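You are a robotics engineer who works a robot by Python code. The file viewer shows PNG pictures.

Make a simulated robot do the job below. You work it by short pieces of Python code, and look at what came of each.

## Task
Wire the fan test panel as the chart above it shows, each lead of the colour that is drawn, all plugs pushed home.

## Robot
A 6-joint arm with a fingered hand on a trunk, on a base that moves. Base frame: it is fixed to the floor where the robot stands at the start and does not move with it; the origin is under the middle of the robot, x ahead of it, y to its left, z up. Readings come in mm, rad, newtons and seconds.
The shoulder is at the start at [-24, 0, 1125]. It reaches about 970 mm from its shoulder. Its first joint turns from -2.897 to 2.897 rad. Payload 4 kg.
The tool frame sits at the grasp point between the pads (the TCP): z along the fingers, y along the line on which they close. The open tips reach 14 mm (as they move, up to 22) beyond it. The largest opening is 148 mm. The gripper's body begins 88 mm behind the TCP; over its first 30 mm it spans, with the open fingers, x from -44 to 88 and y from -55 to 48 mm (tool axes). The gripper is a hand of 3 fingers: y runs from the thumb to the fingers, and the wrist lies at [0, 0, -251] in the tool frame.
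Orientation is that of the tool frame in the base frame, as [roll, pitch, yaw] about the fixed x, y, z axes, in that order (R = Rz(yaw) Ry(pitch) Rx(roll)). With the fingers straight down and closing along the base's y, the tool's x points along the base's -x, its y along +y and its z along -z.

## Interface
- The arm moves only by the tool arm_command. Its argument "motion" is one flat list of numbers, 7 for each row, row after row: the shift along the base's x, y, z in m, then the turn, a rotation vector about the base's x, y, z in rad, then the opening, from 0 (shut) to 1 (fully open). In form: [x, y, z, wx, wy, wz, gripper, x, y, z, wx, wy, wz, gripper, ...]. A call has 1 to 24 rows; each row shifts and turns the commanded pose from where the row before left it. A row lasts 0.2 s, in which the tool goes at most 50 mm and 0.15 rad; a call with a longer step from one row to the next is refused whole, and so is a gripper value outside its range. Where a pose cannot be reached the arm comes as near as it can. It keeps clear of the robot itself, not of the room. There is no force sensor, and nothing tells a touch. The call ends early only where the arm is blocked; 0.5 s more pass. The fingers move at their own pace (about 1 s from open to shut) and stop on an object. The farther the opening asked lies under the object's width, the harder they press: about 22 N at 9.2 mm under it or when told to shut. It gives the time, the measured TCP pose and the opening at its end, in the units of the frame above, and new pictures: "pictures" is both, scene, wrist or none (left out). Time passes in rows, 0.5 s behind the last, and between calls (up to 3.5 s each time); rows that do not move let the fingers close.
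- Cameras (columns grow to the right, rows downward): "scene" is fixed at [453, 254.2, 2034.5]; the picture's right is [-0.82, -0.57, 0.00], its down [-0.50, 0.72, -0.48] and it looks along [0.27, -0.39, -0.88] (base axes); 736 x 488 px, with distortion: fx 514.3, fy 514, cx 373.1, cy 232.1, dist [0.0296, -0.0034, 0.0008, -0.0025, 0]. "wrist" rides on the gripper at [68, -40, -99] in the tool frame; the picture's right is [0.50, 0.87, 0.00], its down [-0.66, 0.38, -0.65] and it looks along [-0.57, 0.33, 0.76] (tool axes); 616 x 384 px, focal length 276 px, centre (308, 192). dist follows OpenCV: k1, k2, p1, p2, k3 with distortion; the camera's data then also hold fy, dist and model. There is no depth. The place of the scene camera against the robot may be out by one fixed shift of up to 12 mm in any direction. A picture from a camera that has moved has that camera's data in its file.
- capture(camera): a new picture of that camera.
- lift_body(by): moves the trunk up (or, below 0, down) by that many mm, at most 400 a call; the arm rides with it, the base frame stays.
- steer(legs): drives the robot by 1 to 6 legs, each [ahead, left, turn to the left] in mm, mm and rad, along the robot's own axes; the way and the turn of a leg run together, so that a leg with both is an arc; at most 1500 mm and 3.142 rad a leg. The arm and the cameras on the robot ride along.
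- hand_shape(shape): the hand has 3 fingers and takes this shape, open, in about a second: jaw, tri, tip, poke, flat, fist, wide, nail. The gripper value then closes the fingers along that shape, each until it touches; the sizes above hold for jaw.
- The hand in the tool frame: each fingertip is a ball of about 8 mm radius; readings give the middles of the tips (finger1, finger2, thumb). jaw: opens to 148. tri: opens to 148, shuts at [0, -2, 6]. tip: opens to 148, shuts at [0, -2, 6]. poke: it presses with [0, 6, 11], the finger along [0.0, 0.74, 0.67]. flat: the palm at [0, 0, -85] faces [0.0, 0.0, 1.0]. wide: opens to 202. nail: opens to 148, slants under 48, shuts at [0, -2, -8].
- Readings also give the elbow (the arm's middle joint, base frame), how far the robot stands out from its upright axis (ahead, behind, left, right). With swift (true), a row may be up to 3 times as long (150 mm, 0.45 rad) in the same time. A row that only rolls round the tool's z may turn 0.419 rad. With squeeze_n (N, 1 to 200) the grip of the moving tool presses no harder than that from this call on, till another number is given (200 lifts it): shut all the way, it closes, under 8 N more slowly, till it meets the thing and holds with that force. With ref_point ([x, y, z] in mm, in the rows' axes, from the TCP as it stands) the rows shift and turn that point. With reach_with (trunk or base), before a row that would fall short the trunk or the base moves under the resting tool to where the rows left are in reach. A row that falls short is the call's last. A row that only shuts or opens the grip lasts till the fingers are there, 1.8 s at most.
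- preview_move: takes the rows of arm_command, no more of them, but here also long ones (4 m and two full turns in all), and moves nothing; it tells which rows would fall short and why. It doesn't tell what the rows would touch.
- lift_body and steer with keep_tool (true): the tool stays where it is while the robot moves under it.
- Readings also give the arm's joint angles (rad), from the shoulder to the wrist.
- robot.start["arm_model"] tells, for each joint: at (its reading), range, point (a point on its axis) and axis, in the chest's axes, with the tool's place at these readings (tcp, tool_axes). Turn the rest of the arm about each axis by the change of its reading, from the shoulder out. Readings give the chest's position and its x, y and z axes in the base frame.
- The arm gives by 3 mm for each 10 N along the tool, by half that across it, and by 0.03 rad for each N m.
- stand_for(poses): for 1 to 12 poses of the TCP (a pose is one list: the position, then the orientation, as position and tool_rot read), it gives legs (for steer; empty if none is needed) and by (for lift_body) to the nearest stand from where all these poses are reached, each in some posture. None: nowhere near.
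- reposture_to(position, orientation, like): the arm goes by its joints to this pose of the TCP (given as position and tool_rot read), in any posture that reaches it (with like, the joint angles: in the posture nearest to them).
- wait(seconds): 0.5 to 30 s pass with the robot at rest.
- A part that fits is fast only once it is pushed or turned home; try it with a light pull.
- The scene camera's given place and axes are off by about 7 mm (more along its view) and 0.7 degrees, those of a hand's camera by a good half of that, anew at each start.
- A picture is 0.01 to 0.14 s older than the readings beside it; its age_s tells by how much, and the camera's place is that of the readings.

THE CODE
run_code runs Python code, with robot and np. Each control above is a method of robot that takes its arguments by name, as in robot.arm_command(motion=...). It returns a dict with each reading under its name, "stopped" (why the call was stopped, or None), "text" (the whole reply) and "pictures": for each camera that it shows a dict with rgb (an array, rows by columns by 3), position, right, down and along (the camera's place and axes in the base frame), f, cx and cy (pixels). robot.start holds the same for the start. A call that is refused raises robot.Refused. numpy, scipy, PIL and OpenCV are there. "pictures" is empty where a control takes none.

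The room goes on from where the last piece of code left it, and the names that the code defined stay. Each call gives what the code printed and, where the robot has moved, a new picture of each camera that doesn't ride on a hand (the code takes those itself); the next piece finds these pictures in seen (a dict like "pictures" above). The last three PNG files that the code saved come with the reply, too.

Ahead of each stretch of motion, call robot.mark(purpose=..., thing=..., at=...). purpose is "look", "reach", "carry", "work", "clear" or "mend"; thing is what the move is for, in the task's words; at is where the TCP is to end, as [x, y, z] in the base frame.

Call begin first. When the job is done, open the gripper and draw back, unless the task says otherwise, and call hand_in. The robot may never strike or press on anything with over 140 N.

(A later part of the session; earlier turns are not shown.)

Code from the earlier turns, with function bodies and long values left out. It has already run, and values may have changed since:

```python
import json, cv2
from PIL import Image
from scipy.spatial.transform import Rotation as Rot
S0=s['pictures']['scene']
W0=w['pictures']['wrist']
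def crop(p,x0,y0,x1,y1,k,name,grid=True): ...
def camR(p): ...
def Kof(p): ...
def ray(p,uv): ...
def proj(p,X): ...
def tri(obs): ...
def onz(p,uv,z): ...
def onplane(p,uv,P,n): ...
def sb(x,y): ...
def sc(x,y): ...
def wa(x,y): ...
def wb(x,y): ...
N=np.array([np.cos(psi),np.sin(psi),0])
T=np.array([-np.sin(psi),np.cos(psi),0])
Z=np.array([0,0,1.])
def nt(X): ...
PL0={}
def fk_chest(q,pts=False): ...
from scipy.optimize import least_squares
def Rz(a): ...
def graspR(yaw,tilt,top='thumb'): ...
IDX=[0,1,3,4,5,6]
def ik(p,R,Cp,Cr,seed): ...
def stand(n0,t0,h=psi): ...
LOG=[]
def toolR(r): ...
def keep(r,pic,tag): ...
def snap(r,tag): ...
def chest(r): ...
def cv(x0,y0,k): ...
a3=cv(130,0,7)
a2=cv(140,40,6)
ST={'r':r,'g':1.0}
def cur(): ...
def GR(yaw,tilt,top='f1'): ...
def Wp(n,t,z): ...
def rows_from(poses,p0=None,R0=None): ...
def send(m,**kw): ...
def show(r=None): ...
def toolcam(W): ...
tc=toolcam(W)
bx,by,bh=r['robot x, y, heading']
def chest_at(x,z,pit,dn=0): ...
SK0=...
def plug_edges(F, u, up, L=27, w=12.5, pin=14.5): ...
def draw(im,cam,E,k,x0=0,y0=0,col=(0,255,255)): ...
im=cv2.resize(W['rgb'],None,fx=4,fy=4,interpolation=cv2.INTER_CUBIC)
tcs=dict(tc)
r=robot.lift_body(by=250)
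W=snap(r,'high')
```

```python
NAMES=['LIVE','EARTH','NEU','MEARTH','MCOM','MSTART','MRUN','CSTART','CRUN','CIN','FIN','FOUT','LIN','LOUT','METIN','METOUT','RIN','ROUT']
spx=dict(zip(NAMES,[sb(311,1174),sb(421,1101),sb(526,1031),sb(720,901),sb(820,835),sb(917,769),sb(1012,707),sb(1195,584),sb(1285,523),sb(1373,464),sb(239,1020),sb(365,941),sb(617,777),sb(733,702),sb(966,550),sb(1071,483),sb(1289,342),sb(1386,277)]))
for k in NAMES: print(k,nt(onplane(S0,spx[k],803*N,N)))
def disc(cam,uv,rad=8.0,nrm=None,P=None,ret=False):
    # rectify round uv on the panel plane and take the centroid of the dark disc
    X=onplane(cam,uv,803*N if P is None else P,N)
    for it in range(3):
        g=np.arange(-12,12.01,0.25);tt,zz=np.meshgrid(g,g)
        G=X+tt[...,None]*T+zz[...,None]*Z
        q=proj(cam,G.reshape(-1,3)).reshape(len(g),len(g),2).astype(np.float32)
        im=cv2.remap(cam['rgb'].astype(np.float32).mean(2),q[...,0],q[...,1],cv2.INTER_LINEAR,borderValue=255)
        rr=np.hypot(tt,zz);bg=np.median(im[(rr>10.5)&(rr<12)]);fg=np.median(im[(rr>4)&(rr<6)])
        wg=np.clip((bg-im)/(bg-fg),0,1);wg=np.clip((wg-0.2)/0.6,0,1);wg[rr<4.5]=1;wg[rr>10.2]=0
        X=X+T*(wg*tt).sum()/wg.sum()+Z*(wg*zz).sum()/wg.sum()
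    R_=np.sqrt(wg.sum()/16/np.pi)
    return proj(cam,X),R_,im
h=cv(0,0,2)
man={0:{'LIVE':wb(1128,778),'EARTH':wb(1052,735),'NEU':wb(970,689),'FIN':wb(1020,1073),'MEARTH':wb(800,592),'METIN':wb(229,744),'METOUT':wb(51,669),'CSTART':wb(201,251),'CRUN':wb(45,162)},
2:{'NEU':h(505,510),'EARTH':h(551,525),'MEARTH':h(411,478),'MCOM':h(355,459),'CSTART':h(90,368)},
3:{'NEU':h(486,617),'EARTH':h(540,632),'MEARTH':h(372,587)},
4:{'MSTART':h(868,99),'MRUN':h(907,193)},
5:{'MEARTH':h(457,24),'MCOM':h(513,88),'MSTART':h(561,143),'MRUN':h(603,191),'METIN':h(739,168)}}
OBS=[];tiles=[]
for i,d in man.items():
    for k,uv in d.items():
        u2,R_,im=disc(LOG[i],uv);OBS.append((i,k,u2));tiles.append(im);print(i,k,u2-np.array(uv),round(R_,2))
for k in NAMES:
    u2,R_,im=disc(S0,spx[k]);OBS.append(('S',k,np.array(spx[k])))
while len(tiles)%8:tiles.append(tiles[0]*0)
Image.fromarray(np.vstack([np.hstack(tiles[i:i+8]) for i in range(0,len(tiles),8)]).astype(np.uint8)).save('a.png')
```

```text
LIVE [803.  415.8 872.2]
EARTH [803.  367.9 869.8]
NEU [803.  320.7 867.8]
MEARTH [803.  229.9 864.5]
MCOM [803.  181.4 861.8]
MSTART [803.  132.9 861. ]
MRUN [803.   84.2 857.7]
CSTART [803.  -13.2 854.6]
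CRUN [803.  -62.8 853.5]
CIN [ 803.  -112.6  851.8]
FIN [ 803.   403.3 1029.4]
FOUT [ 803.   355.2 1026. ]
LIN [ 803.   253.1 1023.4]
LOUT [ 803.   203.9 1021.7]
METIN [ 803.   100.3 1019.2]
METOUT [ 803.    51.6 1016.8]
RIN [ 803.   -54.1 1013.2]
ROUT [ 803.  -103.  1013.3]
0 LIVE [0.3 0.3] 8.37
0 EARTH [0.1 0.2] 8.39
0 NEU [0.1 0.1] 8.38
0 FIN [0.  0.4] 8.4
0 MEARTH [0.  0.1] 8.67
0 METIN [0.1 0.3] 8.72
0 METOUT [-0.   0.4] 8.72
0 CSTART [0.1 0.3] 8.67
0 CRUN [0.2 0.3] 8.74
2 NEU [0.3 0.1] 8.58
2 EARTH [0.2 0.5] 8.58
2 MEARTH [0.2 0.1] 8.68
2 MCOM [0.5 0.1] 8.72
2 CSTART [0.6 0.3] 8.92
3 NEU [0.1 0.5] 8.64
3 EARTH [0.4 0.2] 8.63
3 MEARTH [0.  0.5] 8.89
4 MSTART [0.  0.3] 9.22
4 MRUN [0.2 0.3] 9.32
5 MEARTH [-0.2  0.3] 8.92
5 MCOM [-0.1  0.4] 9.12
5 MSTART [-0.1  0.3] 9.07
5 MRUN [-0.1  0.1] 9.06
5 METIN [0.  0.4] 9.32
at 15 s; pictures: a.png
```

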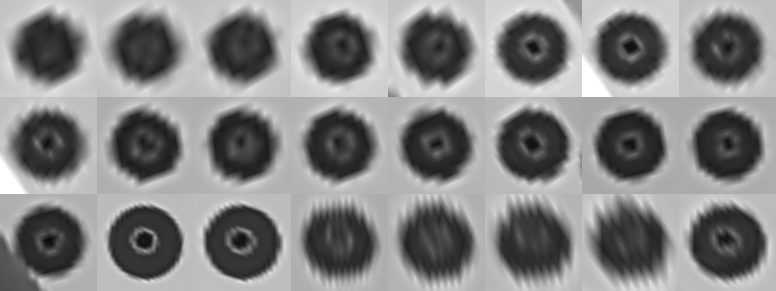

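```python
def darkcent(rgb,uv,rad):
    x,y=int(uv[0]),int(uv[1]);a=rgb[y-rad:y+rad+1,x-rad:x+rad+1].astype(np.float32).mean(2)
    a=cv2.resize(a,None,fx=6,fy=6,interpolation=cv2.INTER_CUBIC);m=(a<95).astype(np.uint8)
    n_,lab=cv2.connectedComponents(m);l=lab[a.shape[0]//2-8,a.shape[1]//2+12]
    cs,_=cv2.findContours((lab==l).astype(np.uint8),cv2.RETR_EXTERNAL,cv2.CHAIN_APPROX_NONE);e=cv2.fitEllipse(cv2.convexHull(cs[0]))
    return np.array([x-rad+(e[0][0]+.5)/6-.5,y-rad+(e[0][1]+.5)/6-.5]),np.array(e[1])/6
FJ={}
for i,nm,uv,rad in [(5,'tD',(496,293),12),(5,'tP',(335,332),24),(5,'fD',(781,267),12),(5,'fP',(917,333),20),(0,'tD',(229,179),16),(0,'tP',(203,316),28),(0,'fD',(1025,176),16),(0,'fP',(1070,316),24)]:
    c_,e=darkcent(LOG[i]['rgb'],h(*uv),rad);FJ[(i,nm)]=c_;print(i,nm,c_,h(*uv),e)
crop(LOG[5],270,170,360,350,7,'a.png');crop(LOG[0],270,240,360,350,7,'b.png')
A=cv2.resize(LOG[5]['rgb'][80:130,210:270],None,fx=10,fy=10,interpolation=cv2.INTER_CUBIC);B=cv2.resize(LOG[5]['rgb'][170:220,70:130],None,fx=10,fy=10,interpolation=cv2.INTER_CUBIC)
C=cv2.resize(LOG[5]['rgb'][195:245,195:255],None,fx=10,fy=10,interpolation=cv2.INTER_CUBIC);D=cv2.resize(LOG[4]['rgb'][275:325,195:255],None,fx=10,fy=10,interpolation=cv2.INTER_CUBIC)
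Image.fromarray(np.vstack([np.hstack([A,B]),np.hstack([C,D])])).save('c.png')
```

```text
5 tD [248.1 146.4] (247.5, 146.0) [10.5 18.2]
5 tP [168.3 171. ] (167.0, 165.5) [34.2 45.5]
5 fD [390.4 133.2] (390.0, 133.0) [10.  18.4]
5 fP [458.2 166.5] (458.0, 166.0) [18.4 29.1]
0 tD [114.1  89.7] (114.0, 89.0) [12.2 26.1]
0 tP [106.3 165.1] (101.0, 157.5) [37.9 60.3]
0 fD [512.4  88.3] (512.0, 87.5) [12.5 26.9]
0 fP [534.7 157.8] (534.5, 157.5) [21.9 38.9]
at 15 s; pictures: a.png, b.png, c.png
```

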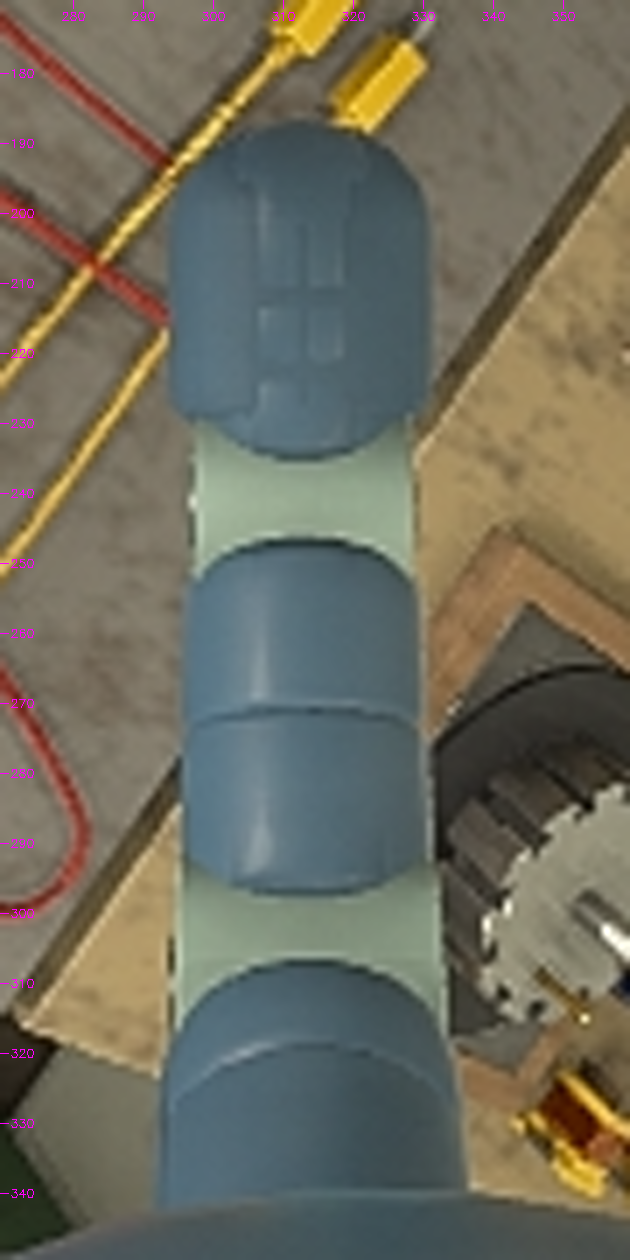

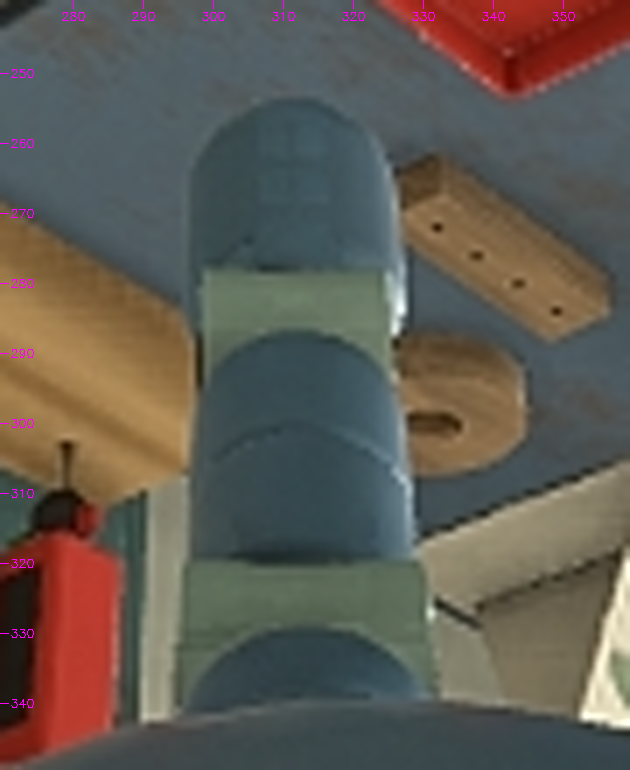

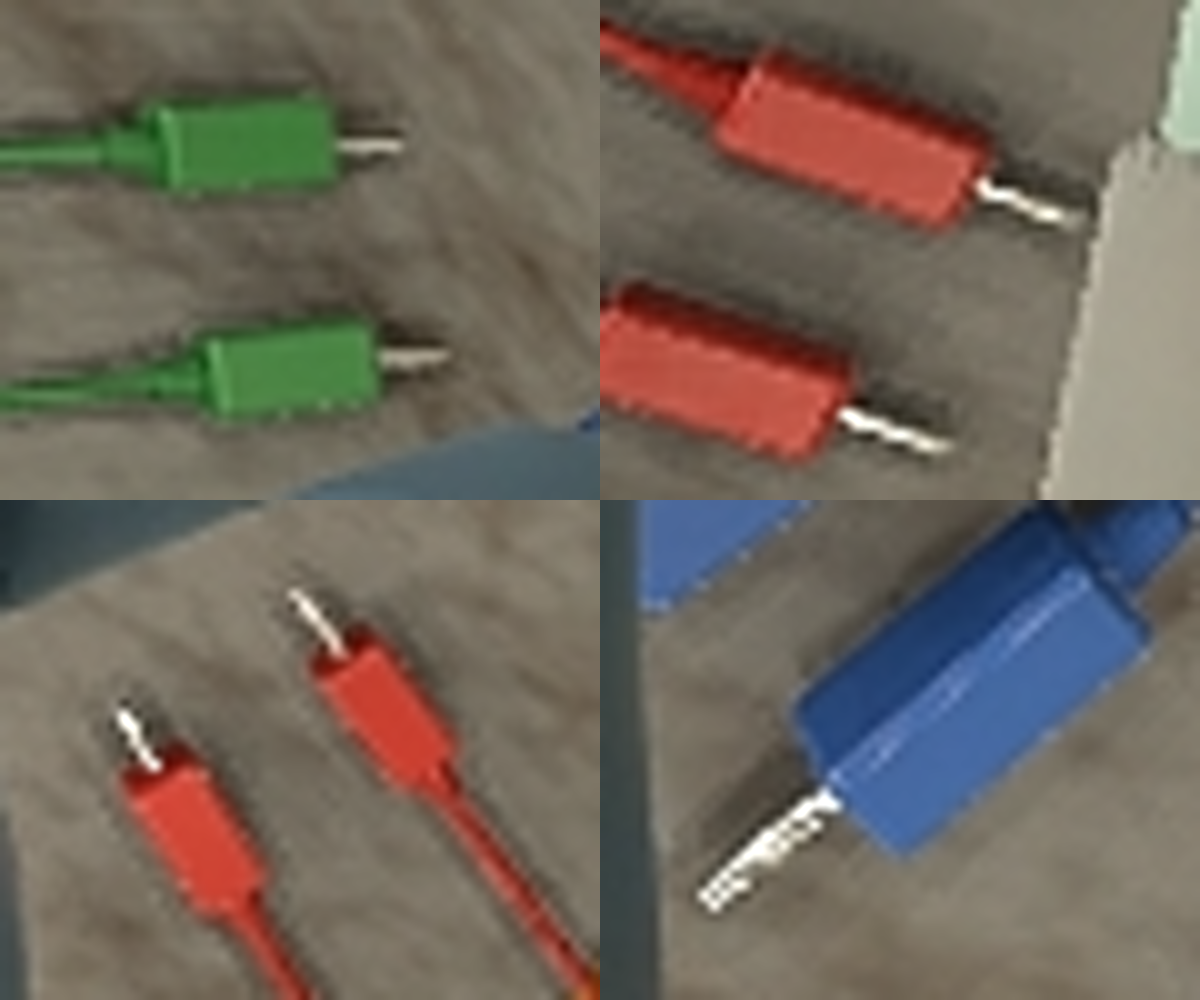

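```python
CP0=np.array([68.,-40,-99]);CP0=np.array([68.45,-39.75,-99.4]);CR0=camR({'right':[.5,.866,0],'down':[-.655,.378,-.654],'along':[-.5665,.327,.7565]})
def q10(x0,y0,ox,oy): return lambda x,y:(x0+(x-ox)/10-.5,y0+(y-oy)/10-.5)
qa,qb,qc,qd=q10(210,80,0,0),q10(70,170,600,0),q10(195,195,0,500),q10(195,275,600,500)
PT={'A2':[(3,a3(860,569)),(2,a2(751,79)),(0,wa(961,433)),(5,qb(952,449))],
'A1':[(3,a3(788,793)),(2,a2(696,235)),(0,wa(918,485)),(5,qb(1085,222))],
'b1':[(3,a3(494,753)),(2,a2(498,211)),(0,wa(828,446))],
'b2':[(3,a3(279,551)),(2,a2(364,64)),(0,wa(780,377)),(4,qd(706,903))],
'k1':[(3,a3(541,419)),(0,wa(879,365))],
'g1':[(5,qa(405,145)),(2,a2(160,833)),(4,(100+1005/4-.5,25+268/4-.5))],
'g2':[(5,qa(452,353)),(2,a2(84,741))],
'E2':[(5,qc(120,706)),(2,a2(78,46)),(0,wa(647,327))]}
def mkcam(p,R,like=W0): return {'position':p,'right':R[:,0],'down':R[:,1],'along':R[:,2],'f':276.1,'cx':308.,'cy':192.}
def pj(p,R,X): 
    x=(np.asarray(X)-p)@R;return np.stack([308+276.1*x[...,0]/x[...,2],192+276.1*x[...,1]/x[...,2]],-1)
def rv(v): return Rot.from_rotvec(v).as_matrix()
TIPC=[(5,[-19.6,11.3,6],(312.2,205.4)),(0,[-70.7,41,6],(311.6,268.5))]
def BA(verbose=True,sp=0.6,sr=0.0015):
    views=sorted({o[0] for o in OBS if o[0]!='S'}|{v for o in PT.values() for v,_ in o});vi={v:i for i,v in enumerate(views)};pk=list(PT)
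    t0=[nt(onplane(S0,spx[k],803*N,N))[1] for k in NAMES]
    pin0=[nt(onz(LOG[PT[k][0][0]],PT[k][0][1],799))[:2] for k in pk]
    x0=np.r_[np.zeros(12),803,0,858,1018,799,t0,np.ravel(pin0),[36,-7,8,79,-10],np.zeros(6*len(views))]
    def unpack(x):
        d={'he':x[:6],'sc':x[6:12],'n':x[12],'yaw':x[13],'zl':x[14],'zu':x[15],'zp':x[16],'t':x[17:35]};j=35
        d['pin']=x[j:j+2*len(pk)].reshape(-1,2);j+=2*len(pk);d['fj']=x[j:j+5];j+=5;d['v']=x[j:].reshape(-1,6);return d
    Rv={v:camR(LOG[v]) for v in views};RS=camR(S0)
    def res(x,det=False):
        d=unpack(x);Rh=rv(d['he'][3:]/1000);N2=Rz(d['yaw']/1000)@N;T2=Rz(d['yaw']/1000)@T
        SK={k:d['n']*N+150*T+(d['t'][i]-150)*T2+Z*(d['zl'] if i<10 else d['zu']) for i,k in enumerate(NAMES)}
        C={}
        for v in views:
            e=d['v'][vi[v]];C[v]=(np.array(LOG[v]['position'])+Rv[v]@d['he'][:3]+e[:3],rv(e[3:]/1000)@Rv[v]@Rh)
        Sc=dict(S0);Sc['position']=S0['position']+d['sc'][:3];R2=RS@rv(d['sc'][3:]/1000);Sc['right'],Sc['down'],Sc['along']=R2.T
        out=[];lab=[]
        so=[(k,uv) for v,k,uv in OBS if v=='S'];out+=list((proj(Sc,[SK[k] for k,_ in so])-np.array([uv for _,uv in so]))/0.35);lab+=[('S',k) for k,_ in so]
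        for v,k,uv in OBS:
            if v!='S': out.append((pj(*C[v],SK[k])-uv)/0.2);lab.append((v,k))
        for i,k in enumerate(pk):
            for v,uv in PT[k]: out.append((pj(*C[v],Wp(*d['pin'][i],d['zp']))-uv)/0.7);lab.append((v,k))
        tp,tR=CP0+CR0@d['he'][:3],CR0@Rh
        f=d['fj'];rad=np.array([.866,.5,0]);nn=np.array([.5,-.866,0])
        for v,(r_,z_) in[(5,f[:2]),(0,f[3:])]:
            out.append((pj(tp,tR,np.array([f[2],-r_,z_]))-FJ[(v,'tD')])/1.0);out.append((pj(tp,tR,rad*r_+nn*f[2]+Z*z_)-FJ[(v,'fD')])/1.0);lab+=[(v,'tD'),(v,'fD')]
        for v,X,uv in TIPC: out.append((pj(tp,tR,np.array(X))-uv)/[0.7,2.5]);lab.append((v,'tip'))
        if det: return d,SK,C,Sc,(tp,tR),list(zip(lab,out))
        return np.r_[np.ravel(out),d['he'][:3]/2.5,d['he'][3:]/6,d['sc'][:3]/8,d['sc'][3:]/10,np.ravel(d['v'][:,:3])/sp,np.ravel(d['v'][:,3:])/(sr*1000)]
    o=least_squares(res,x0,loss='soft_l1',f_scale=2);d,SK,C,Sc,TC,rs=res(o.x,True)
    sd=unpack(np.sqrt(np.diag(np.linalg.inv(o.jac.T@o.jac))))
    if verbose:
        for k in['he','sc','n','yaw','zl','zu','zp','t','fj']:print(k,np.round(d[k],2),'+-',np.round(sd[k],2))
        print('views',views);print(d['v']);print('cost',o.cost,len(o.fun),[(l,e) for l,e in rs if np.abs(e).max()>2])
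    return d,SK,C,Sc,TC
CAL,SK,CV,SC,TC=BA()
print(TC)
```

```text
he [-2.4  1.8 -1.5  0.9  1.5  5.6] +- [0.5 0.8 1.2 1.5 1.9 2.3]
sc [-1.3  4.   0.9 -7.8  3.1 10.1] +- [3.2 3.8 3.1 2.7 3.1 3.5]
n 789.11 +- 1.03
yaw -27.66 +- 3.6
zl 866.59 +- 1.43
zu 1026.36 +- 1.27
zp 803.64 +- 1.61
t [422.4 374.6 326.7 236.7 188.8 140.9  93.1  -1.9 -49.8 -98.3 408.7 360.6 259.1 210.4 108.9  60.9 -41.6 -89.4] +- [1.  0.9 0.8 0.7 0.8 0.8 0.9 1.  1.  1.6 1.  1.2 1.2 1.2 0.9 0.9 1.5 1.6]
fj [ 36.3 -18.4  13.4  74.7 -21.2] +- [ 1.1 16.4 10.7  7.  15.8]
views [0, 2, 3, 4, 5]
[[-0.1  0.2  0.1 -0.3  0.1  1.1]
 [ 0.1  0.   0.   0.6 -0.5 -0.1]
 [ 0.3 -0.7  0.  -0.8 -0.1 -0.7]
 [-0.1  0.2 -0.2  0.1  0.  -0.1]
 [-0.2  0.2  0.   0.9 -0.2 -0.4]]
cost 48.738069446836626 188 [((5, 'tD'), array([-5.2, -4.2])), ((5, 'fD'), array([-3.7,  8.1])), ((0, 'tD'), array([2.5, 0.3])), ((0, 'fD'), array([ 2.3, -0.4]))]
(array([  67. ,  -41.6, -101.7]), array([[ 0.5, -0.7, -0.6],
       [ 0.9,  0.4,  0.3],
       [-0. , -0.7,  0.8]]))
at 15 s; pictures: none, as the robot has not moved
```

```python
import inspect
psi=np.radians(-19.3); N=np.array([np.cos(psi),np.sin(psi),0]); T=np.array([-np.sin(psi),np.cos(psi),0])
F2L=[(5,(312.2,200)),(5,(314.1,335)),(0,(311.6,270)),(0,(313.4,335))]
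def BA(verbose=True,sp=0.6,sr=0.0015):
    views=sorted({o[0] for o in OBS if o[0]!='S'}|{v for o in PT.values() for v,_ in o});vi={v:i for i,v in enumerate(views)};pk=list(PT)
    t0=[nt(SK[k])[1] for k in NAMES]
    pin0=[nt(onz(LOG[PT[k][0][0]],PT[k][0][1],803))[:2] for k in pk]
    x0=np.r_[np.zeros(12),785,0,866,1026,803,t0,np.ravel(pin0),[79,-10],np.zeros(6*len(views))]
    def unpack(x):
        d={'he':x[:6],'sc':x[6:12],'n':x[12],'yaw':x[13],'zl':x[14],'zu':x[15],'zp':x[16],'t':x[17:35]};j=35
        d['pin']=x[j:j+2*len(pk)].reshape(-1,2);j+=2*len(pk);d['fj']=x[j:j+2];j+=2;d['v']=x[j:].reshape(-1,6);return d
    Rv={v:camR(LOG[v]) for v in views};RS=camR(S0)
    def res(x,det=False):
        d=unpack(x);Rh=rv(d['he'][3:]/1000);T2=Rz(d['yaw']/1000)@T
        SK={k:d['n']*N+170*T+(d['t'][i]-170)*T2+Z*(d['zl'] if i<10 else d['zu']) for i,k in enumerate(NAMES)}
        C={}
        for v in views:
            e=d['v'][vi[v]];C[v]=(np.array(LOG[v]['position'])+Rv[v]@d['he'][:3]+e[:3],rv(e[3:]/1000)@Rv[v]@Rh)
        Sc=dict(S0);Sc['position']=S0['position']+d['sc'][:3];R2=RS@rv(d['sc'][3:]/1000);Sc['right'],Sc['down'],Sc['along']=R2.T
        out=[];lab=[]
        so=[(k,uv) for v,k,uv in OBS if v=='S'];out+=list((proj(Sc,[SK[k] for k,_ in so])-np.array([uv for _,uv in so]))/0.3);lab+=[('S',k) for k,_ in so]
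        for v,k,uv in OBS:
            if v!='S': out.append((pj(*C[v],SK[k])-uv)/0.15);lab.append((v,k))
        for i,k in enumerate(pk):
            for v,uv in PT[k]: out.append((pj(*C[v],Wp(*d['pin'][i],d['zp']))-uv)/0.6);lab.append((v,k))
        tp,tR=CP0+CR0@d['he'][:3],CR0@Rh
        r_,z_=d['fj'];rad=np.array([.866,.5,0]);nn=np.array([.5,-.866,0])
        out.append((pj(tp,tR,np.array([8.6,-r_,z_]))-FJ[(0,'tD')])/1.5);out.append((pj(tp,tR,rad*r_+nn*8.6+Z*z_)-FJ[(0,'fD')])/1.5);lab+=[(0,'tD'),(0,'fD')]
        for v,X,uv in TIPC: out.append((pj(tp,tR,np.array(X))-uv)/[0.8,2.5]);lab.append((v,'tip'))
        if det: return d,SK,C,Sc,(tp,tR),list(zip(lab,out))
        return np.r_[np.ravel(out),d['he'][:3]/2.5,d['he'][3:]/6,d['sc'][:3]/8,d['sc'][3:]/10,np.ravel(d['v'][:,:3])/sp,np.ravel(d['v'][:,3:])/(sr*1000)]
    o=least_squares(res,x0,loss='soft_l1',f_scale=2);d,SK_,C,Sc,TC,rs=res(o.x,True)
    sd=unpack(np.sqrt(np.diag(np.linalg.inv(o.jac.T@o.jac))))
    if verbose:
        for k in['he','sc','n','yaw','zl','zu','zp','t']:print(k,np.round(d[k],2),'+-',np.round(sd[k],2) if k!='t' else '')
        if verbose>1: print('views',views);print(d['v'])
        print('cost',o.cost,len(o.fun),[(l,e) for l,e in rs if np.abs(e).max()>2])
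    return d,SK_,C,Sc,TC
CAL,SK,CV,SC,TC=BA(2)
tcc=mkcam(*TC);print(TC[0])
for nm,uv,nn,rad,off in[('tD',FJ[(5,'tD')],[1.,0,0],[0,-1,0],8.6),('tP',(167.3,166),[1.,0,0],[0,-1,0],10),('fD',FJ[(5,'fD')],[.5,-.866,0],[.866,.5,0],8.6),('fP',FJ[(5,'fP')],[.5,-.866,0],[.866,.5,0],10),
   ('open tD',FJ[(0,'tD')],[1.,0,0],[0,-1,0],8.6),('open tP',(101.2,158),[1.,0,0],[0,-1,0],10),('open fD',FJ[(0,'fD')],[.5,-.866,0],[.866,.5,0],8.6),('open fP',FJ[(0,'fP')],[.5,-.866,0],[.866,.5,0],10)]:
    nn=np.array(nn);X=onplane(tcc,uv,nn*off,nn);print(nm,X@rad,X[2])
for r_,z_ in[(22.5,6),(32,-8),(40,-5),(50,-35),(54,-35)]: print(r_,z_,pj(*TC,np.array([-.866*r_,.5*r_,z_])))
```

```text
he [-2.1  1.8 -1.7  0.8  1.   5.6] +- [0.4 0.8 1.2 1.4 1.9 2.4]
sc [-1.2  4.4  1.4 -7.7  3.4 10.3] +- [2.9 3.4 2.8 2.4 2.8 3.5]
n 784.6 +- 0.99
yaw -0.01 +- 3.71
zl 866.84 +- 1.41
zu 1026.63 +- 1.27
zp 803.89 +- 1.59
t [444.4 396.6 348.6 258.7 210.7 162.9 115.1  20.  -27.9 -76.5 430.8 382.6 281.1 232.4 130.8  82.8 -19.7 -67.5] +- 
views [0, 2, 3, 4, 5]
[[-0.2  0.2  0.1 -0.3  0.1  1.1]
 [ 0.1 -0.1  0.   0.8 -0.6 -0.2]
 [ 0.4 -0.8  0.  -0.6 -0.1 -0.7]
 [-0.1  0.3 -0.2 -0.1 -0.  -0.1]
 [-0.2  0.2  0.1  0.9 -0.4 -0.3]]
cost 18.987794295638828 184 []
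[  67.2  -41.4 -101.9]
tD 33.3674861501553 -12.062909791824893
tP 52.75552517125735 -39.8952968242639
fD 38.86739631572381 -7.624405473472635
fP 51.13823438047406 -39.77453665987162
open tD 78.15732593413748 -14.330871240702606
open tP 66.02417368820807 -45.79057839539799
open fD 77.62253232221286 -14.212638191182322
open fP 65.9787744452063 -46.69856245232628
22.5 6 [312.1 203.6]
32 -8 [312.4 235.4]
40 -5 [312.2 240.7]
50 -35 [313.1 302.2]
54 -35 [313.  306.2]
at 15 s; pictures: none, as the robot has not moved
```

```python
from scipy.spatial import ConvexHull
def wcam(i):
    L=LOG[i] if isinstance(i,int) else i
    if isinstance(i,int) and i in CV: p,R=CV[i]
    else:
        R0=camR(L);p=np.array(L['position'])+R0@CAL['he'][:3];R=R0@rv(CAL['he'][3:]/1000)
    c=mkcam(p,R);c['rgb']=L['rgb'];c['R']=R;return c
def cmask(rgb,col):
    a=rgb.astype(np.float32);R,G,B=a[...,0],a[...,1],a[...,2]
    if col=='r': v=(R-G-12)/75
    elif col=='g': v=(G-R+3)/55
    elif col=='b': v=(B-R+12)/75
    elif col=='y': v=(R-B-25)/120
    elif col=='k': v=(105-(R+G+B)/3)/45
    return np.clip(v,0,1)
DIM={'L':27.,'w':12.5,'h':12.5,'pin':14.5,'ch':0.8,'rl':8.,'r0':3.8,'r1':2.8}
def parts(D=None):
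    D=D or DIM;L,w,hh,c=D['L'],D['w']/2,D['h']/2,D['ch'];B=[]
    for sx in(0,1):
        for sy in(-1,1):
            for sz in(-1,1):
                x=-L*sx;dx=c if sx else -c
                B+=[(x,sy*(w-c),sz*(hh-c)),(x+dx,sy*w,sz*(hh-c)),(x+dx,sy*(w-c),sz*hh)]
    an=np.arange(12)*np.pi/6
    cyl=lambda x0,r0,x1,r1:np.array([(x,r*np.cos(a),r*np.sin(a)) for x,r in((x0,r0),(x1,r1)) for a in an])
    return [np.array(B),cyl(-L+1,D['r0'],-L-D['rl'],D['r1']),cyl(0,1.6,D['pin'],1.6)]
def hull2(cam,F,Rp,P):
    q=pj(cam['position'],cam['R'],F+P@Rp.T);return q,ConvexHull(q)
def soft(cam,F,Rp,pix,D=None,blur=1.6,which=(0,1)):
    ps=parts(D);o=0
    for j in which:
        q,H=hull2(cam,F,Rp,ps[j]);sd=(pix@H.equations[:,:2].T+H.equations[:,2]).max(1)
        o=np.maximum(o,np.clip(0.5-sd/blur,0,1))
    return o
def roi(cam,F,Rp,m=5):
    q,H=hull2(cam,F,Rp,parts()[0]);lo=np.maximum(q.min(0)-m-1,0).astype(int);hi=np.minimum(q.max(0)+m+2,[616,384]).astype(int)
    xx,yy=np.meshgrid(np.arange(lo[0],hi[0]),np.arange(lo[1],hi[1]));pix=np.c_[xx.ravel(),yy.ravel()]
    sd=(pix@H.equations[:,:2].T+H.equations[:,2]).max(1);return pix[sd<m]
def Rplug(yaw,pitch=0,roll=0): # degrees, yaw from the panel normal, pitch up positive
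    return Rz(psi+np.radians(yaw))@Rot.from_euler('xy',[roll,-pitch],degrees=True).as_matrix()
def overlay(cam,F,Rp,k=8,half=(45,35),extra=(),cen=None):
    c=pj(cam['position'],cam['R'],F-Rp[:,0]*8) if cen is None else np.array(cen);x0=int(np.clip(c[0]-half[0],0,616-2*half[0]));y0=int(np.clip(c[1]-half[1],0,384-2*half[1]))
    im=np.ascontiguousarray(cv2.resize(cam['rgb'][y0:y0+2*half[1],x0:x0+2*half[0]],None,fx=k,fy=k,interpolation=cv2.INTER_CUBIC))
    for P_ in parts():
        q,H=hull2(cam,F,Rp,P_);cv2.polylines(im,[((q[H.vertices]-[x0,y0]+.5)*k*16).astype(np.int32)],True,(0,255,255),1,cv2.LINE_AA,4)
    for X in extra: cv2.drawMarker(im,tuple(((pj(cam['position'],cam['R'],X)-[x0,y0]+.5)*k).astype(int)),(255,0,255),cv2.MARKER_CROSS,10,1)
    cv2.putText(im,'%d,%d x%d'%(x0,y0,k),(4,14),0,0.5,(255,0,255),1)
    return im
def pinpt(k): return Wp(*CAL['pin'][list(PT).index(k)],CAL['zp'])
sets=[('A2','r',-84,[2,3,5]),('A1','r',-84,[2,3,5]),('g1','g',-41,[2,4,5]),('b2','b',158,[2,4]),('b1','b',158,[2,3])]
F0={k:pinpt(k)-Rplug(y)[:,0]*14.5 for k,_,y,_ in sets}
data=[]
for k,col,y,vs in sets:
    for v in vs:
        cam=wcam(v);pix=roi(cam,F0[k],Rplug(y));data.append((k,cam,pix,cmask(cam['rgb'],col)[pix[:,1],pix[:,0]],v))
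def unp(x):
    D=dict(DIM);D.update(L=x[0],w=x[1],h=x[2],pin=x[3]);return D,{k:(F0[k]+x[4+5*i:7+5*i],Rplug(y+x[7+5*i],x[8+5*i])) for i,(k,_,y,_) in enumerate(sets)}
def res(x):
    D,Ps=unp(x);o=[soft(cam,*Ps[k],pix,D)-m for k,cam,pix,m,v in data]
    for k,_,_,vs in sets:
        for v,uv in PT[k]:
            c=wcam(v);o.append(pj(c['position'],c['R'],Ps[k][0]+Ps[k][1][:,0]*D['pin'])-uv)
    return np.concatenate(o)
o=least_squares(res,np.r_[27,12.5,12.5,14.5,np.zeros(25)]+0.01,diff_step=None,x_scale=1,loss='soft_l1',f_scale=0.3,max_nfev=25);D,Ps=unp(o.x);print(D)
for i,(k,_,y,_) in enumerate(sets):print(k,nt(Ps[k][0]),y+o.x[7+5*i],o.x[8+5*i])
DIM.update(D)
t=[overlay(cam,*Ps[k],k=6,half=(36,28)) for k,cam,pix,m,v in data][:12]
Image.fromarray(np.vstack([np.hstack(t[i:i+3]) for i in range(0,12,3)])).save('a.png')
```

```text
{'L': np.float64(27.740490636266284), 'w': np.float64(12.821584641230631), 'h': np.float64(11.484711176826599), 'pin': np.float64(13.65636993626295), 'ch': 0.8, 'rl': 8.0, 'r0': 3.8, 'r1': 2.8}
A2 [473.2 230.6 805.7] -83.47875739326395 1.7028391565774654
A1 [508.9 234.8 805.5] -83.52931915459959 1.03964974625711
g1 [736.6 170.1 805.8] -45.09986924068471 -1.8800158930180775
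b2 [528.  142.8 804.8] 161.42453852632212 -1.1089580244895123
b1 [542.8 176.3 801. ] 157.47020658298024 -4.660134723891627
at 15 s; pictures: a.png
```

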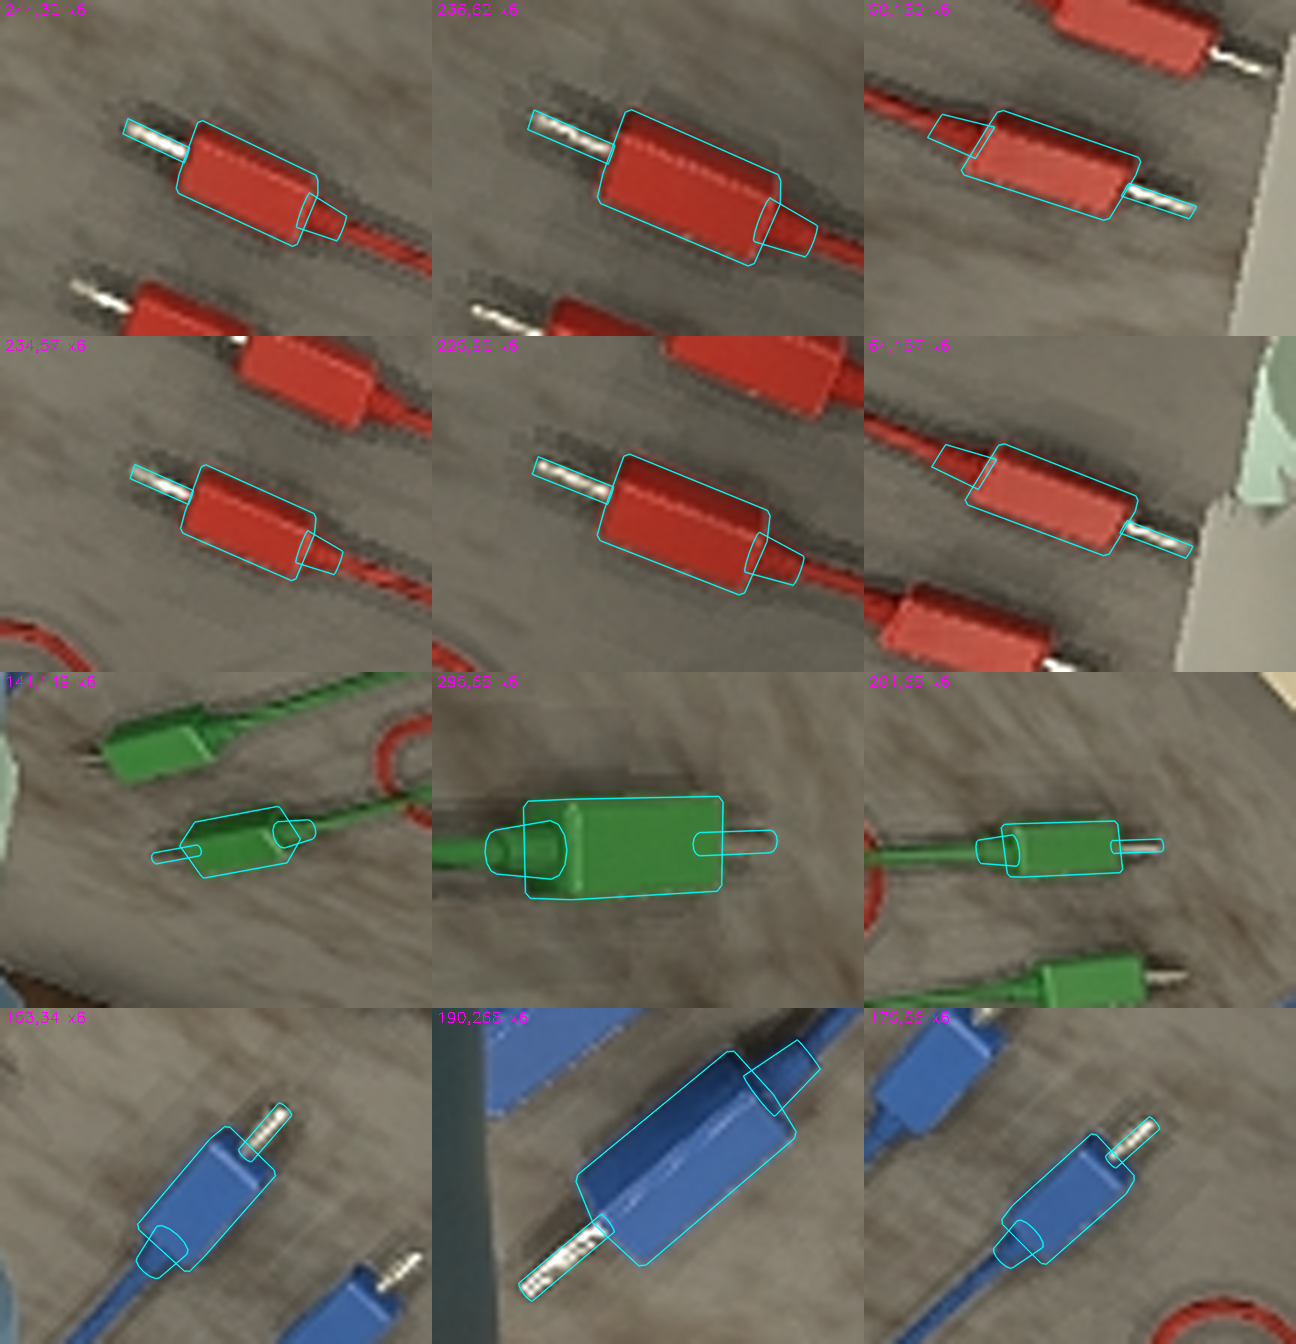

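```python
DIM.update(L=27.5,w=12.5,h=11.8,pin=14.0)
TILT=52.;ZP=805.;BACK=22.8;UP=12.6
def grasp_pose(F,yaw,tilt=None,back=None,up=None):
    u=Rplug(yaw)[:,0];return np.array([F[0],F[1],ZP])-u*(BACK if back is None else back)+Z*(UP if up is None else up),GR(yaw,TILT if tilt is None else tilt)
def eul(R): return [float(x) for x in Rot.from_matrix(R).as_euler('xyz')]
Fg1=Ps['g1'][0];pg,Rg=grasp_pose(Fg1,-45)
ph=pg+Z*55-Rplug(-45)[:,0]*15
c,cr=chest(ST['r']);q1,e=ik(ph,Rg,c,cr,[0,.9,0,1.6,1.3,-.7,.5]);qn=np.array(ST['r']['joint angles']);print(np.degrees(qn),np.degrees(q1),e)
for a in np.linspace(0,1,9):
    p_,R_=fk_chest(qn+(q1-qn)*a);p_=cr@p_+c;R_=cr@R_;print(nt(p_),'cam',nt(p_+R_@[85,-50,-99]))
```

```text
[-10.7   5.1   0.  113.2 -37.2  24.8 112.4] [-18.6  51.9   0.   97.3  86.6 -47.4  26.9] 2.2885334725424564e-13
[ 642.7  211.4 1154.2] cam [ 636.2  299.7 1262.2]
[ 666.2  266.8 1120.6] cam [ 653.9  336.1 1241.3]
[ 694.   307.6 1095.9] cam [ 674.8  360.5 1223.8]
[ 724.2  329.3 1073.3] cam [ 698.   372.1 1203.7]
[ 752.   330.3 1046.8] cam [ 720.6  371.9 1176.4]
[ 770.4  312.1 1012.5] cam [ 739.4  361.7 1139.4]
[772.7 279.3 970. ] cam [ 750.7  343.5 1092.1]
[753.3 238.3 921.7] cam [ 750.9  319.4 1035.4]
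[709.9 196.8 872.6] cam [736.6 291.5 971.9]
at 15 s; pictures: none, as the robot has not moved
```

```python
for (n_,t_,z_,y_) in [(600,250,930,-20),(570,260,930,-20),(600,250,910,-5),(560,250,950,-10)]:
    q1,e=ik(Wp(n_,t_,z_),GR(y_,TILT),c,cr,[0,.9,0,1.6,.8,-.7,.5]);mx=[]
    for a in np.linspace(0,1,15):
        p_,R_=fk_chest(qn+(q1-qn)*a);mx.append(nt(cr@p_+c))
    mx=np.array(mx);print((n_,t_,z_,y_),np.degrees(q1[IDX]).round(),round(e,2),mx.max(0),mx.min(0))
```

```text
(600, 250, 930, -20) [-24.  34. 130.  54. -47.  47.] 0.0 [ 643.2  344.7 1154.2] [600.  211.4 930. ]
(570, 260, 930, -20) [-28.  33. 134.  56. -50.  50.] 0.0 [ 642.7  357.6 1154.2] [570.  211.4 930. ]
(600, 250, 910, -5) [-18.  36. 135.  27. -49.  56.] 0.0 [ 642.7  318.8 1154.2] [600.  211.4 910. ]
(560, 250, 950, -10) [-23.  28. 141.  39. -49.  53.] 0.0 [ 642.7  333.6 1154.2] [560.  211.4 950. ]
at 15 s; pictures: none, as the robot has not moved
```

```python
pe,Re=Wp(630,240,915),GR(-15,TILT)
q1,e=ik(pe,Re,c,cr,[0,.9,0,1.6,.8,-.7,.5]);mx=np.array([nt(cr@fk_chest(qn+(q1-qn)*a)[0]+c) for a in np.linspace(0,1,15)]);print(mx.max(0),np.degrees(q1))
robot.mark(purpose='reach',thing='green lead, first plug',at=[float(x) for x in pg])
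r=robot.reposture_to(position=[float(x) for x in pe],orientation=eul(Re),like=[float(x) for x in q1]);ST['r']=r;print(r['text']);show()
W=snap(r,'app2');crop(W,0,0,616,384,2,'a.png')
```

```text
[ 657.1  325.  1154.2] [-19.1  37.1   0.  127.3  42.6 -45.3  49.5]
t: 16.7
position: [674.7, 17.7, 915.3]
tool_rot: [2.571, -0.75, 0.159]
grip_width: 29.1
shape: jaw
fingertips: [[20.1, 10.6, 6.2], [-19.4, 10.7, 5.8], [0.1, -22.7, 5.6]]
joint angles: [-0.333, 0.644, 0.0, 2.231, 0.738, -0.794, 0.866]
elbow: [413.0, 116.3, 1405.6]
trunk travel left (down, up): [-300.0, 17.0]
robot x, y, heading: [151.9, 114.4, -0.303]
stands out: [560.0, 260.0, 359.0, 260.0]
chest position: [105.9, 127.4, 1154.7]
chest axes: [[0.9487, -0.2999, -0.1005], [0.3015, 0.9535, 0.0], [0.0958, -0.0303, 0.9949]]
t 16.7 ntz [630.9 239.7 915.3] gw 29.1 tips [[20.1, 10.6, 6.2], [-19.4, 10.7, 5.8], [0.1, -22.7, 5.6]] q [-19.  37. 128.  42. -45.  50.]
at 17 s; pictures: scene, a.png
```

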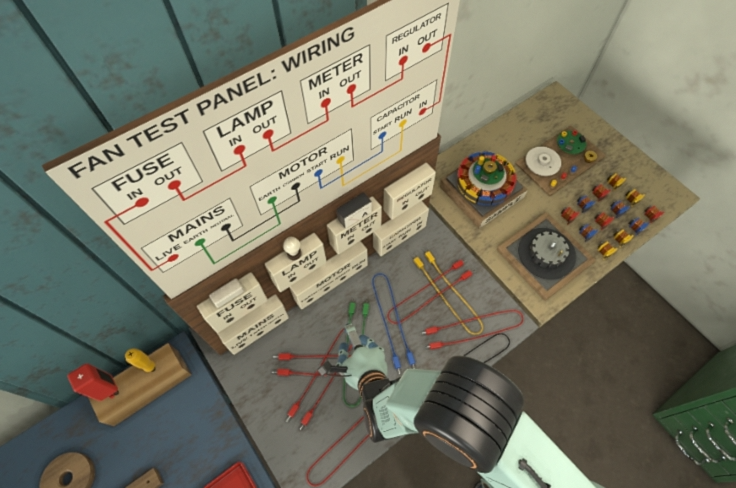

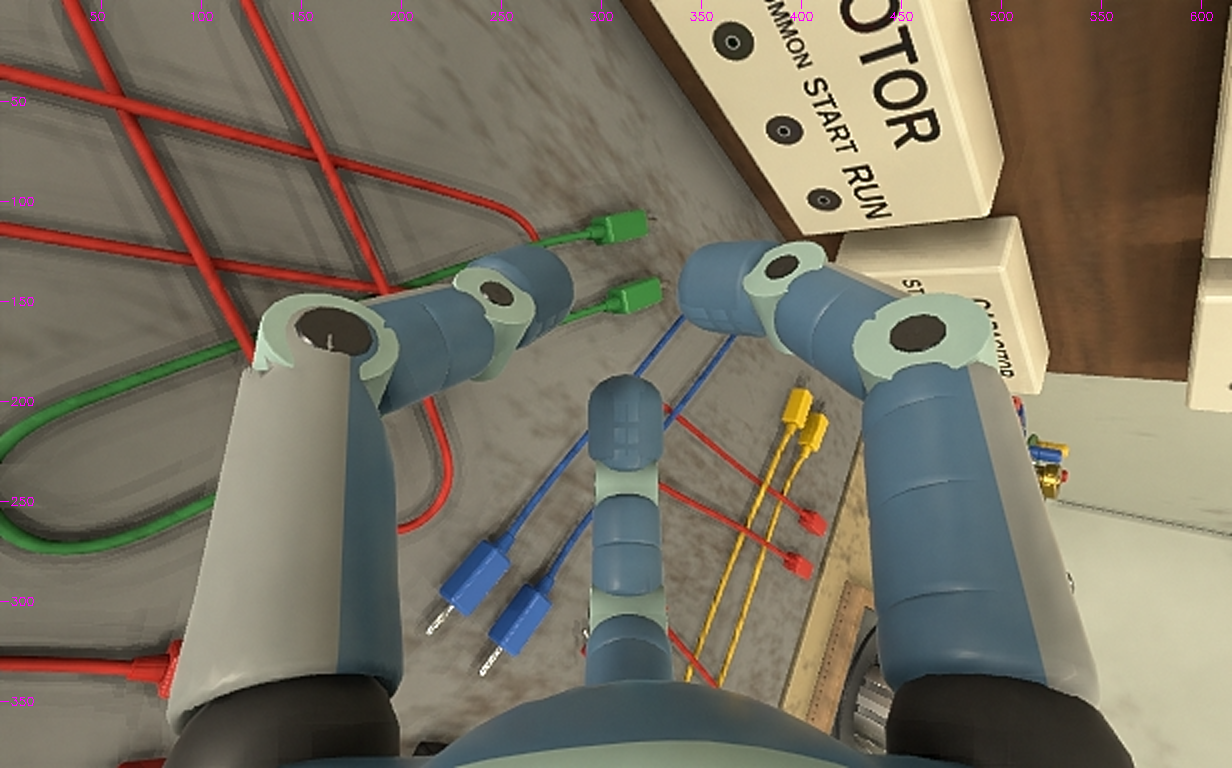

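```python
ST['cmd']=np.array([630,240,915,-15,TILT],float)   # n,t,z,yaw,tilt of the commanded pose
def pose_of(v): return Wp(*v[:3]),GR(v[3],v[4])
def plan(way,g=None,vmax=45,wmax=0.14,endrows=2,gfrac=1.0,rnd=True):
    # way: list of [n,t,z,yaw,tilt]; corners are rounded; returns row targets
    P=np.array([ST['cmd']]+[np.array(w_,float) for w_ in way])
    if rnd and len(P)>2:
        for it in range(3):
            Q=[P[0]]
            for i in range(1,len(P)-1): Q+=[P[i]+(P[i-1]-P[i])*0.25,P[i]+(P[i+1]-P[i])*0.25]
            P=np.array(Q+[P[-1]])
    D=np.concatenate([np.linspace(P[i],P[i+1],30,endpoint=False) for i in range(len(P)-1)]+[P[-1:]])
    d=np.diff(D,axis=0);cst=np.maximum(np.linalg.norm(d[:,:3],axis=1)/vmax,np.radians(np.hypot(d[:,3],d[:,4]))/wmax)+1e-9
    sacc=np.r_[0,np.cumsum(cst)];tot=sacc[-1]
    n=int(np.ceil(tot+ (1.1 if endrows else 0)));n=max(n,1)
    wts=np.ones(n)
    if endrows and n>=3: wts[0]=0.6;wts[-1]=0.4
    ss=np.cumsum(wts)/wts.sum()*tot
    V=np.array([np.interp(ss,sacc,D[:,j]) for j in range(5)]).T
    g0=ST['g'];g=g0 if g is None else g
    G=g0+(g-g0)*np.clip(np.arange(1,n+1)/(n*gfrac),0,1)
    return [(v,gg) for v,gg in zip(V,G)]
def torows(pl,start=None):
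    p0,R0=pose_of(ST['cmd'] if start is None else start);return rows_from([(*pose_of(v),g) for v,g in pl],p0,R0)
def run(pl,**kw):
    m=torows(pl);r=send(m,**kw);ST['cmd']=np.array(pl[-1][0],float)
    p,R=pose_of(ST['cmd']);print('t',r['t'],'cmd',ST['cmd'],'err',nt(np.array(r['position'])-p),np.degrees(Rot.from_matrix(toolR(r)@R.T).as_rotvec()),'gw',r['grip_width'],'q',np.degrees(np.array(r['joint angles'])[IDX]).round());return r
def gv(F,yaw,tilt=None,back=None,up=None):
    p,_=grasp_pose(F,yaw,tilt,back,up);return np.r_[nt(p),yaw,TILT if tilt is None else tilt]
def off(v,fwd=0,left=0,up=0):
    a=np.radians(v[3]);return np.array(v,float)+[fwd*np.cos(a)-left*np.sin(a),fwd*np.sin(a)+left*np.cos(a),up,0,0]
def addsock(i,names,show=False):
    cam=wcam(i)
    for k in names:
        uv=pj(cam['position'],cam['R'],SK[k]);u2,R_,im=disc(cam,uv,P=SK[k]);print(k,'res',u2-uv,'rad %.2f'%R_);OBS.append((i,k,u2))
addsock(6,['MCOM','MSTART','MRUN'])
def fitplug(cam,col,F,yaw,z=None,occ=None,free=False,m=6):
    z=ZP if z is None else z;M=cmask(cam['rgb'],col);F=np.array([F[0],F[1],z]);pitch=roll=0
    for it in range(3):
        pix=roi(cam,F,Rplug(yaw,pitch,roll),m if it<2 else 4)
        if occ is not None: pix=pix[occ[pix[:,1],pix[:,0]]==0]
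        mm=M[pix[:,1],pix[:,0]];bl=[5,2.5,1.6][it]
        if it<2: mm=cv2.GaussianBlur(M,(0,0),bl/3.5)[pix[:,1],pix[:,0]]
        def f(x):
            return np.r_[soft(cam,F+[x[0],x[1],x[3]*free],Rplug(yaw+x[2],pitch+x[4]*free,roll+x[5]*free),pix,blur=bl)-mm,0.1*(F[2]+x[3]-z),0.02*(pitch+x[4]),0.02*(roll+x[5])]
        o=least_squares(f,np.zeros(6)+.01,loss='soft_l1',f_scale=0.3,max_nfev=30);x=o.x
        F=F+[x[0],x[1],x[3]*free];yaw+=x[2];pitch+=x[4]*free;roll+=x[5]*free
    return F,yaw,pitch,roll,np.sqrt(np.mean(o.fun**2))
for v in (4,6): 
    F,y,*_=fitplug(wcam(v),'g',Fg1,-45);print(v,nt(F),y,_)
vg=gv(F,y);vh=off(vg,-14,10,30)
robot.mark(purpose='reach',thing='green lead, first plug',at=[float(x) for x in Wp(*vg[:3])])
r=run(plan([vh],g=25/148));W=snap(r,'hover g1');crop(W,0,0,616,384,2,'a.png')
cam=wcam(7);Image.fromarray(overlay(cam,F,Rplug(y),half=(70,55))).save('b.png');print(r['fingertips'])
```

```text
MCOM res [-0.3  1.6] rad 8.51
MSTART res [-0.3  1.2] rad 8.50
MRUN res [-0.4  1. ] rad 8.53
4 [737.2 169.6 805. ] -45.09974640503177 [np.float64(0.0), np.float64(0.0), np.float64(0.07953463174597261)]
6 [736.6 168.8 805. ] -44.717697469112274 [np.float64(0.0), np.float64(0.0), np.float64(0.07823744602497226)]
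t 18.1 cmd [717.4 201.8 847.6 -44.7  52. ] err [-1.3  1.8 -0.3] [-0.1  0.2 -0. ] gw 25.0 q [-19.  56.  94.  86. -47.  28.]
[[18.2, 9.9, 6.1], [-17.3, 10.8, 6.5], [0.2, -20.4, 6.2]]
at 18 s; pictures: scene, a.png, b.png
```

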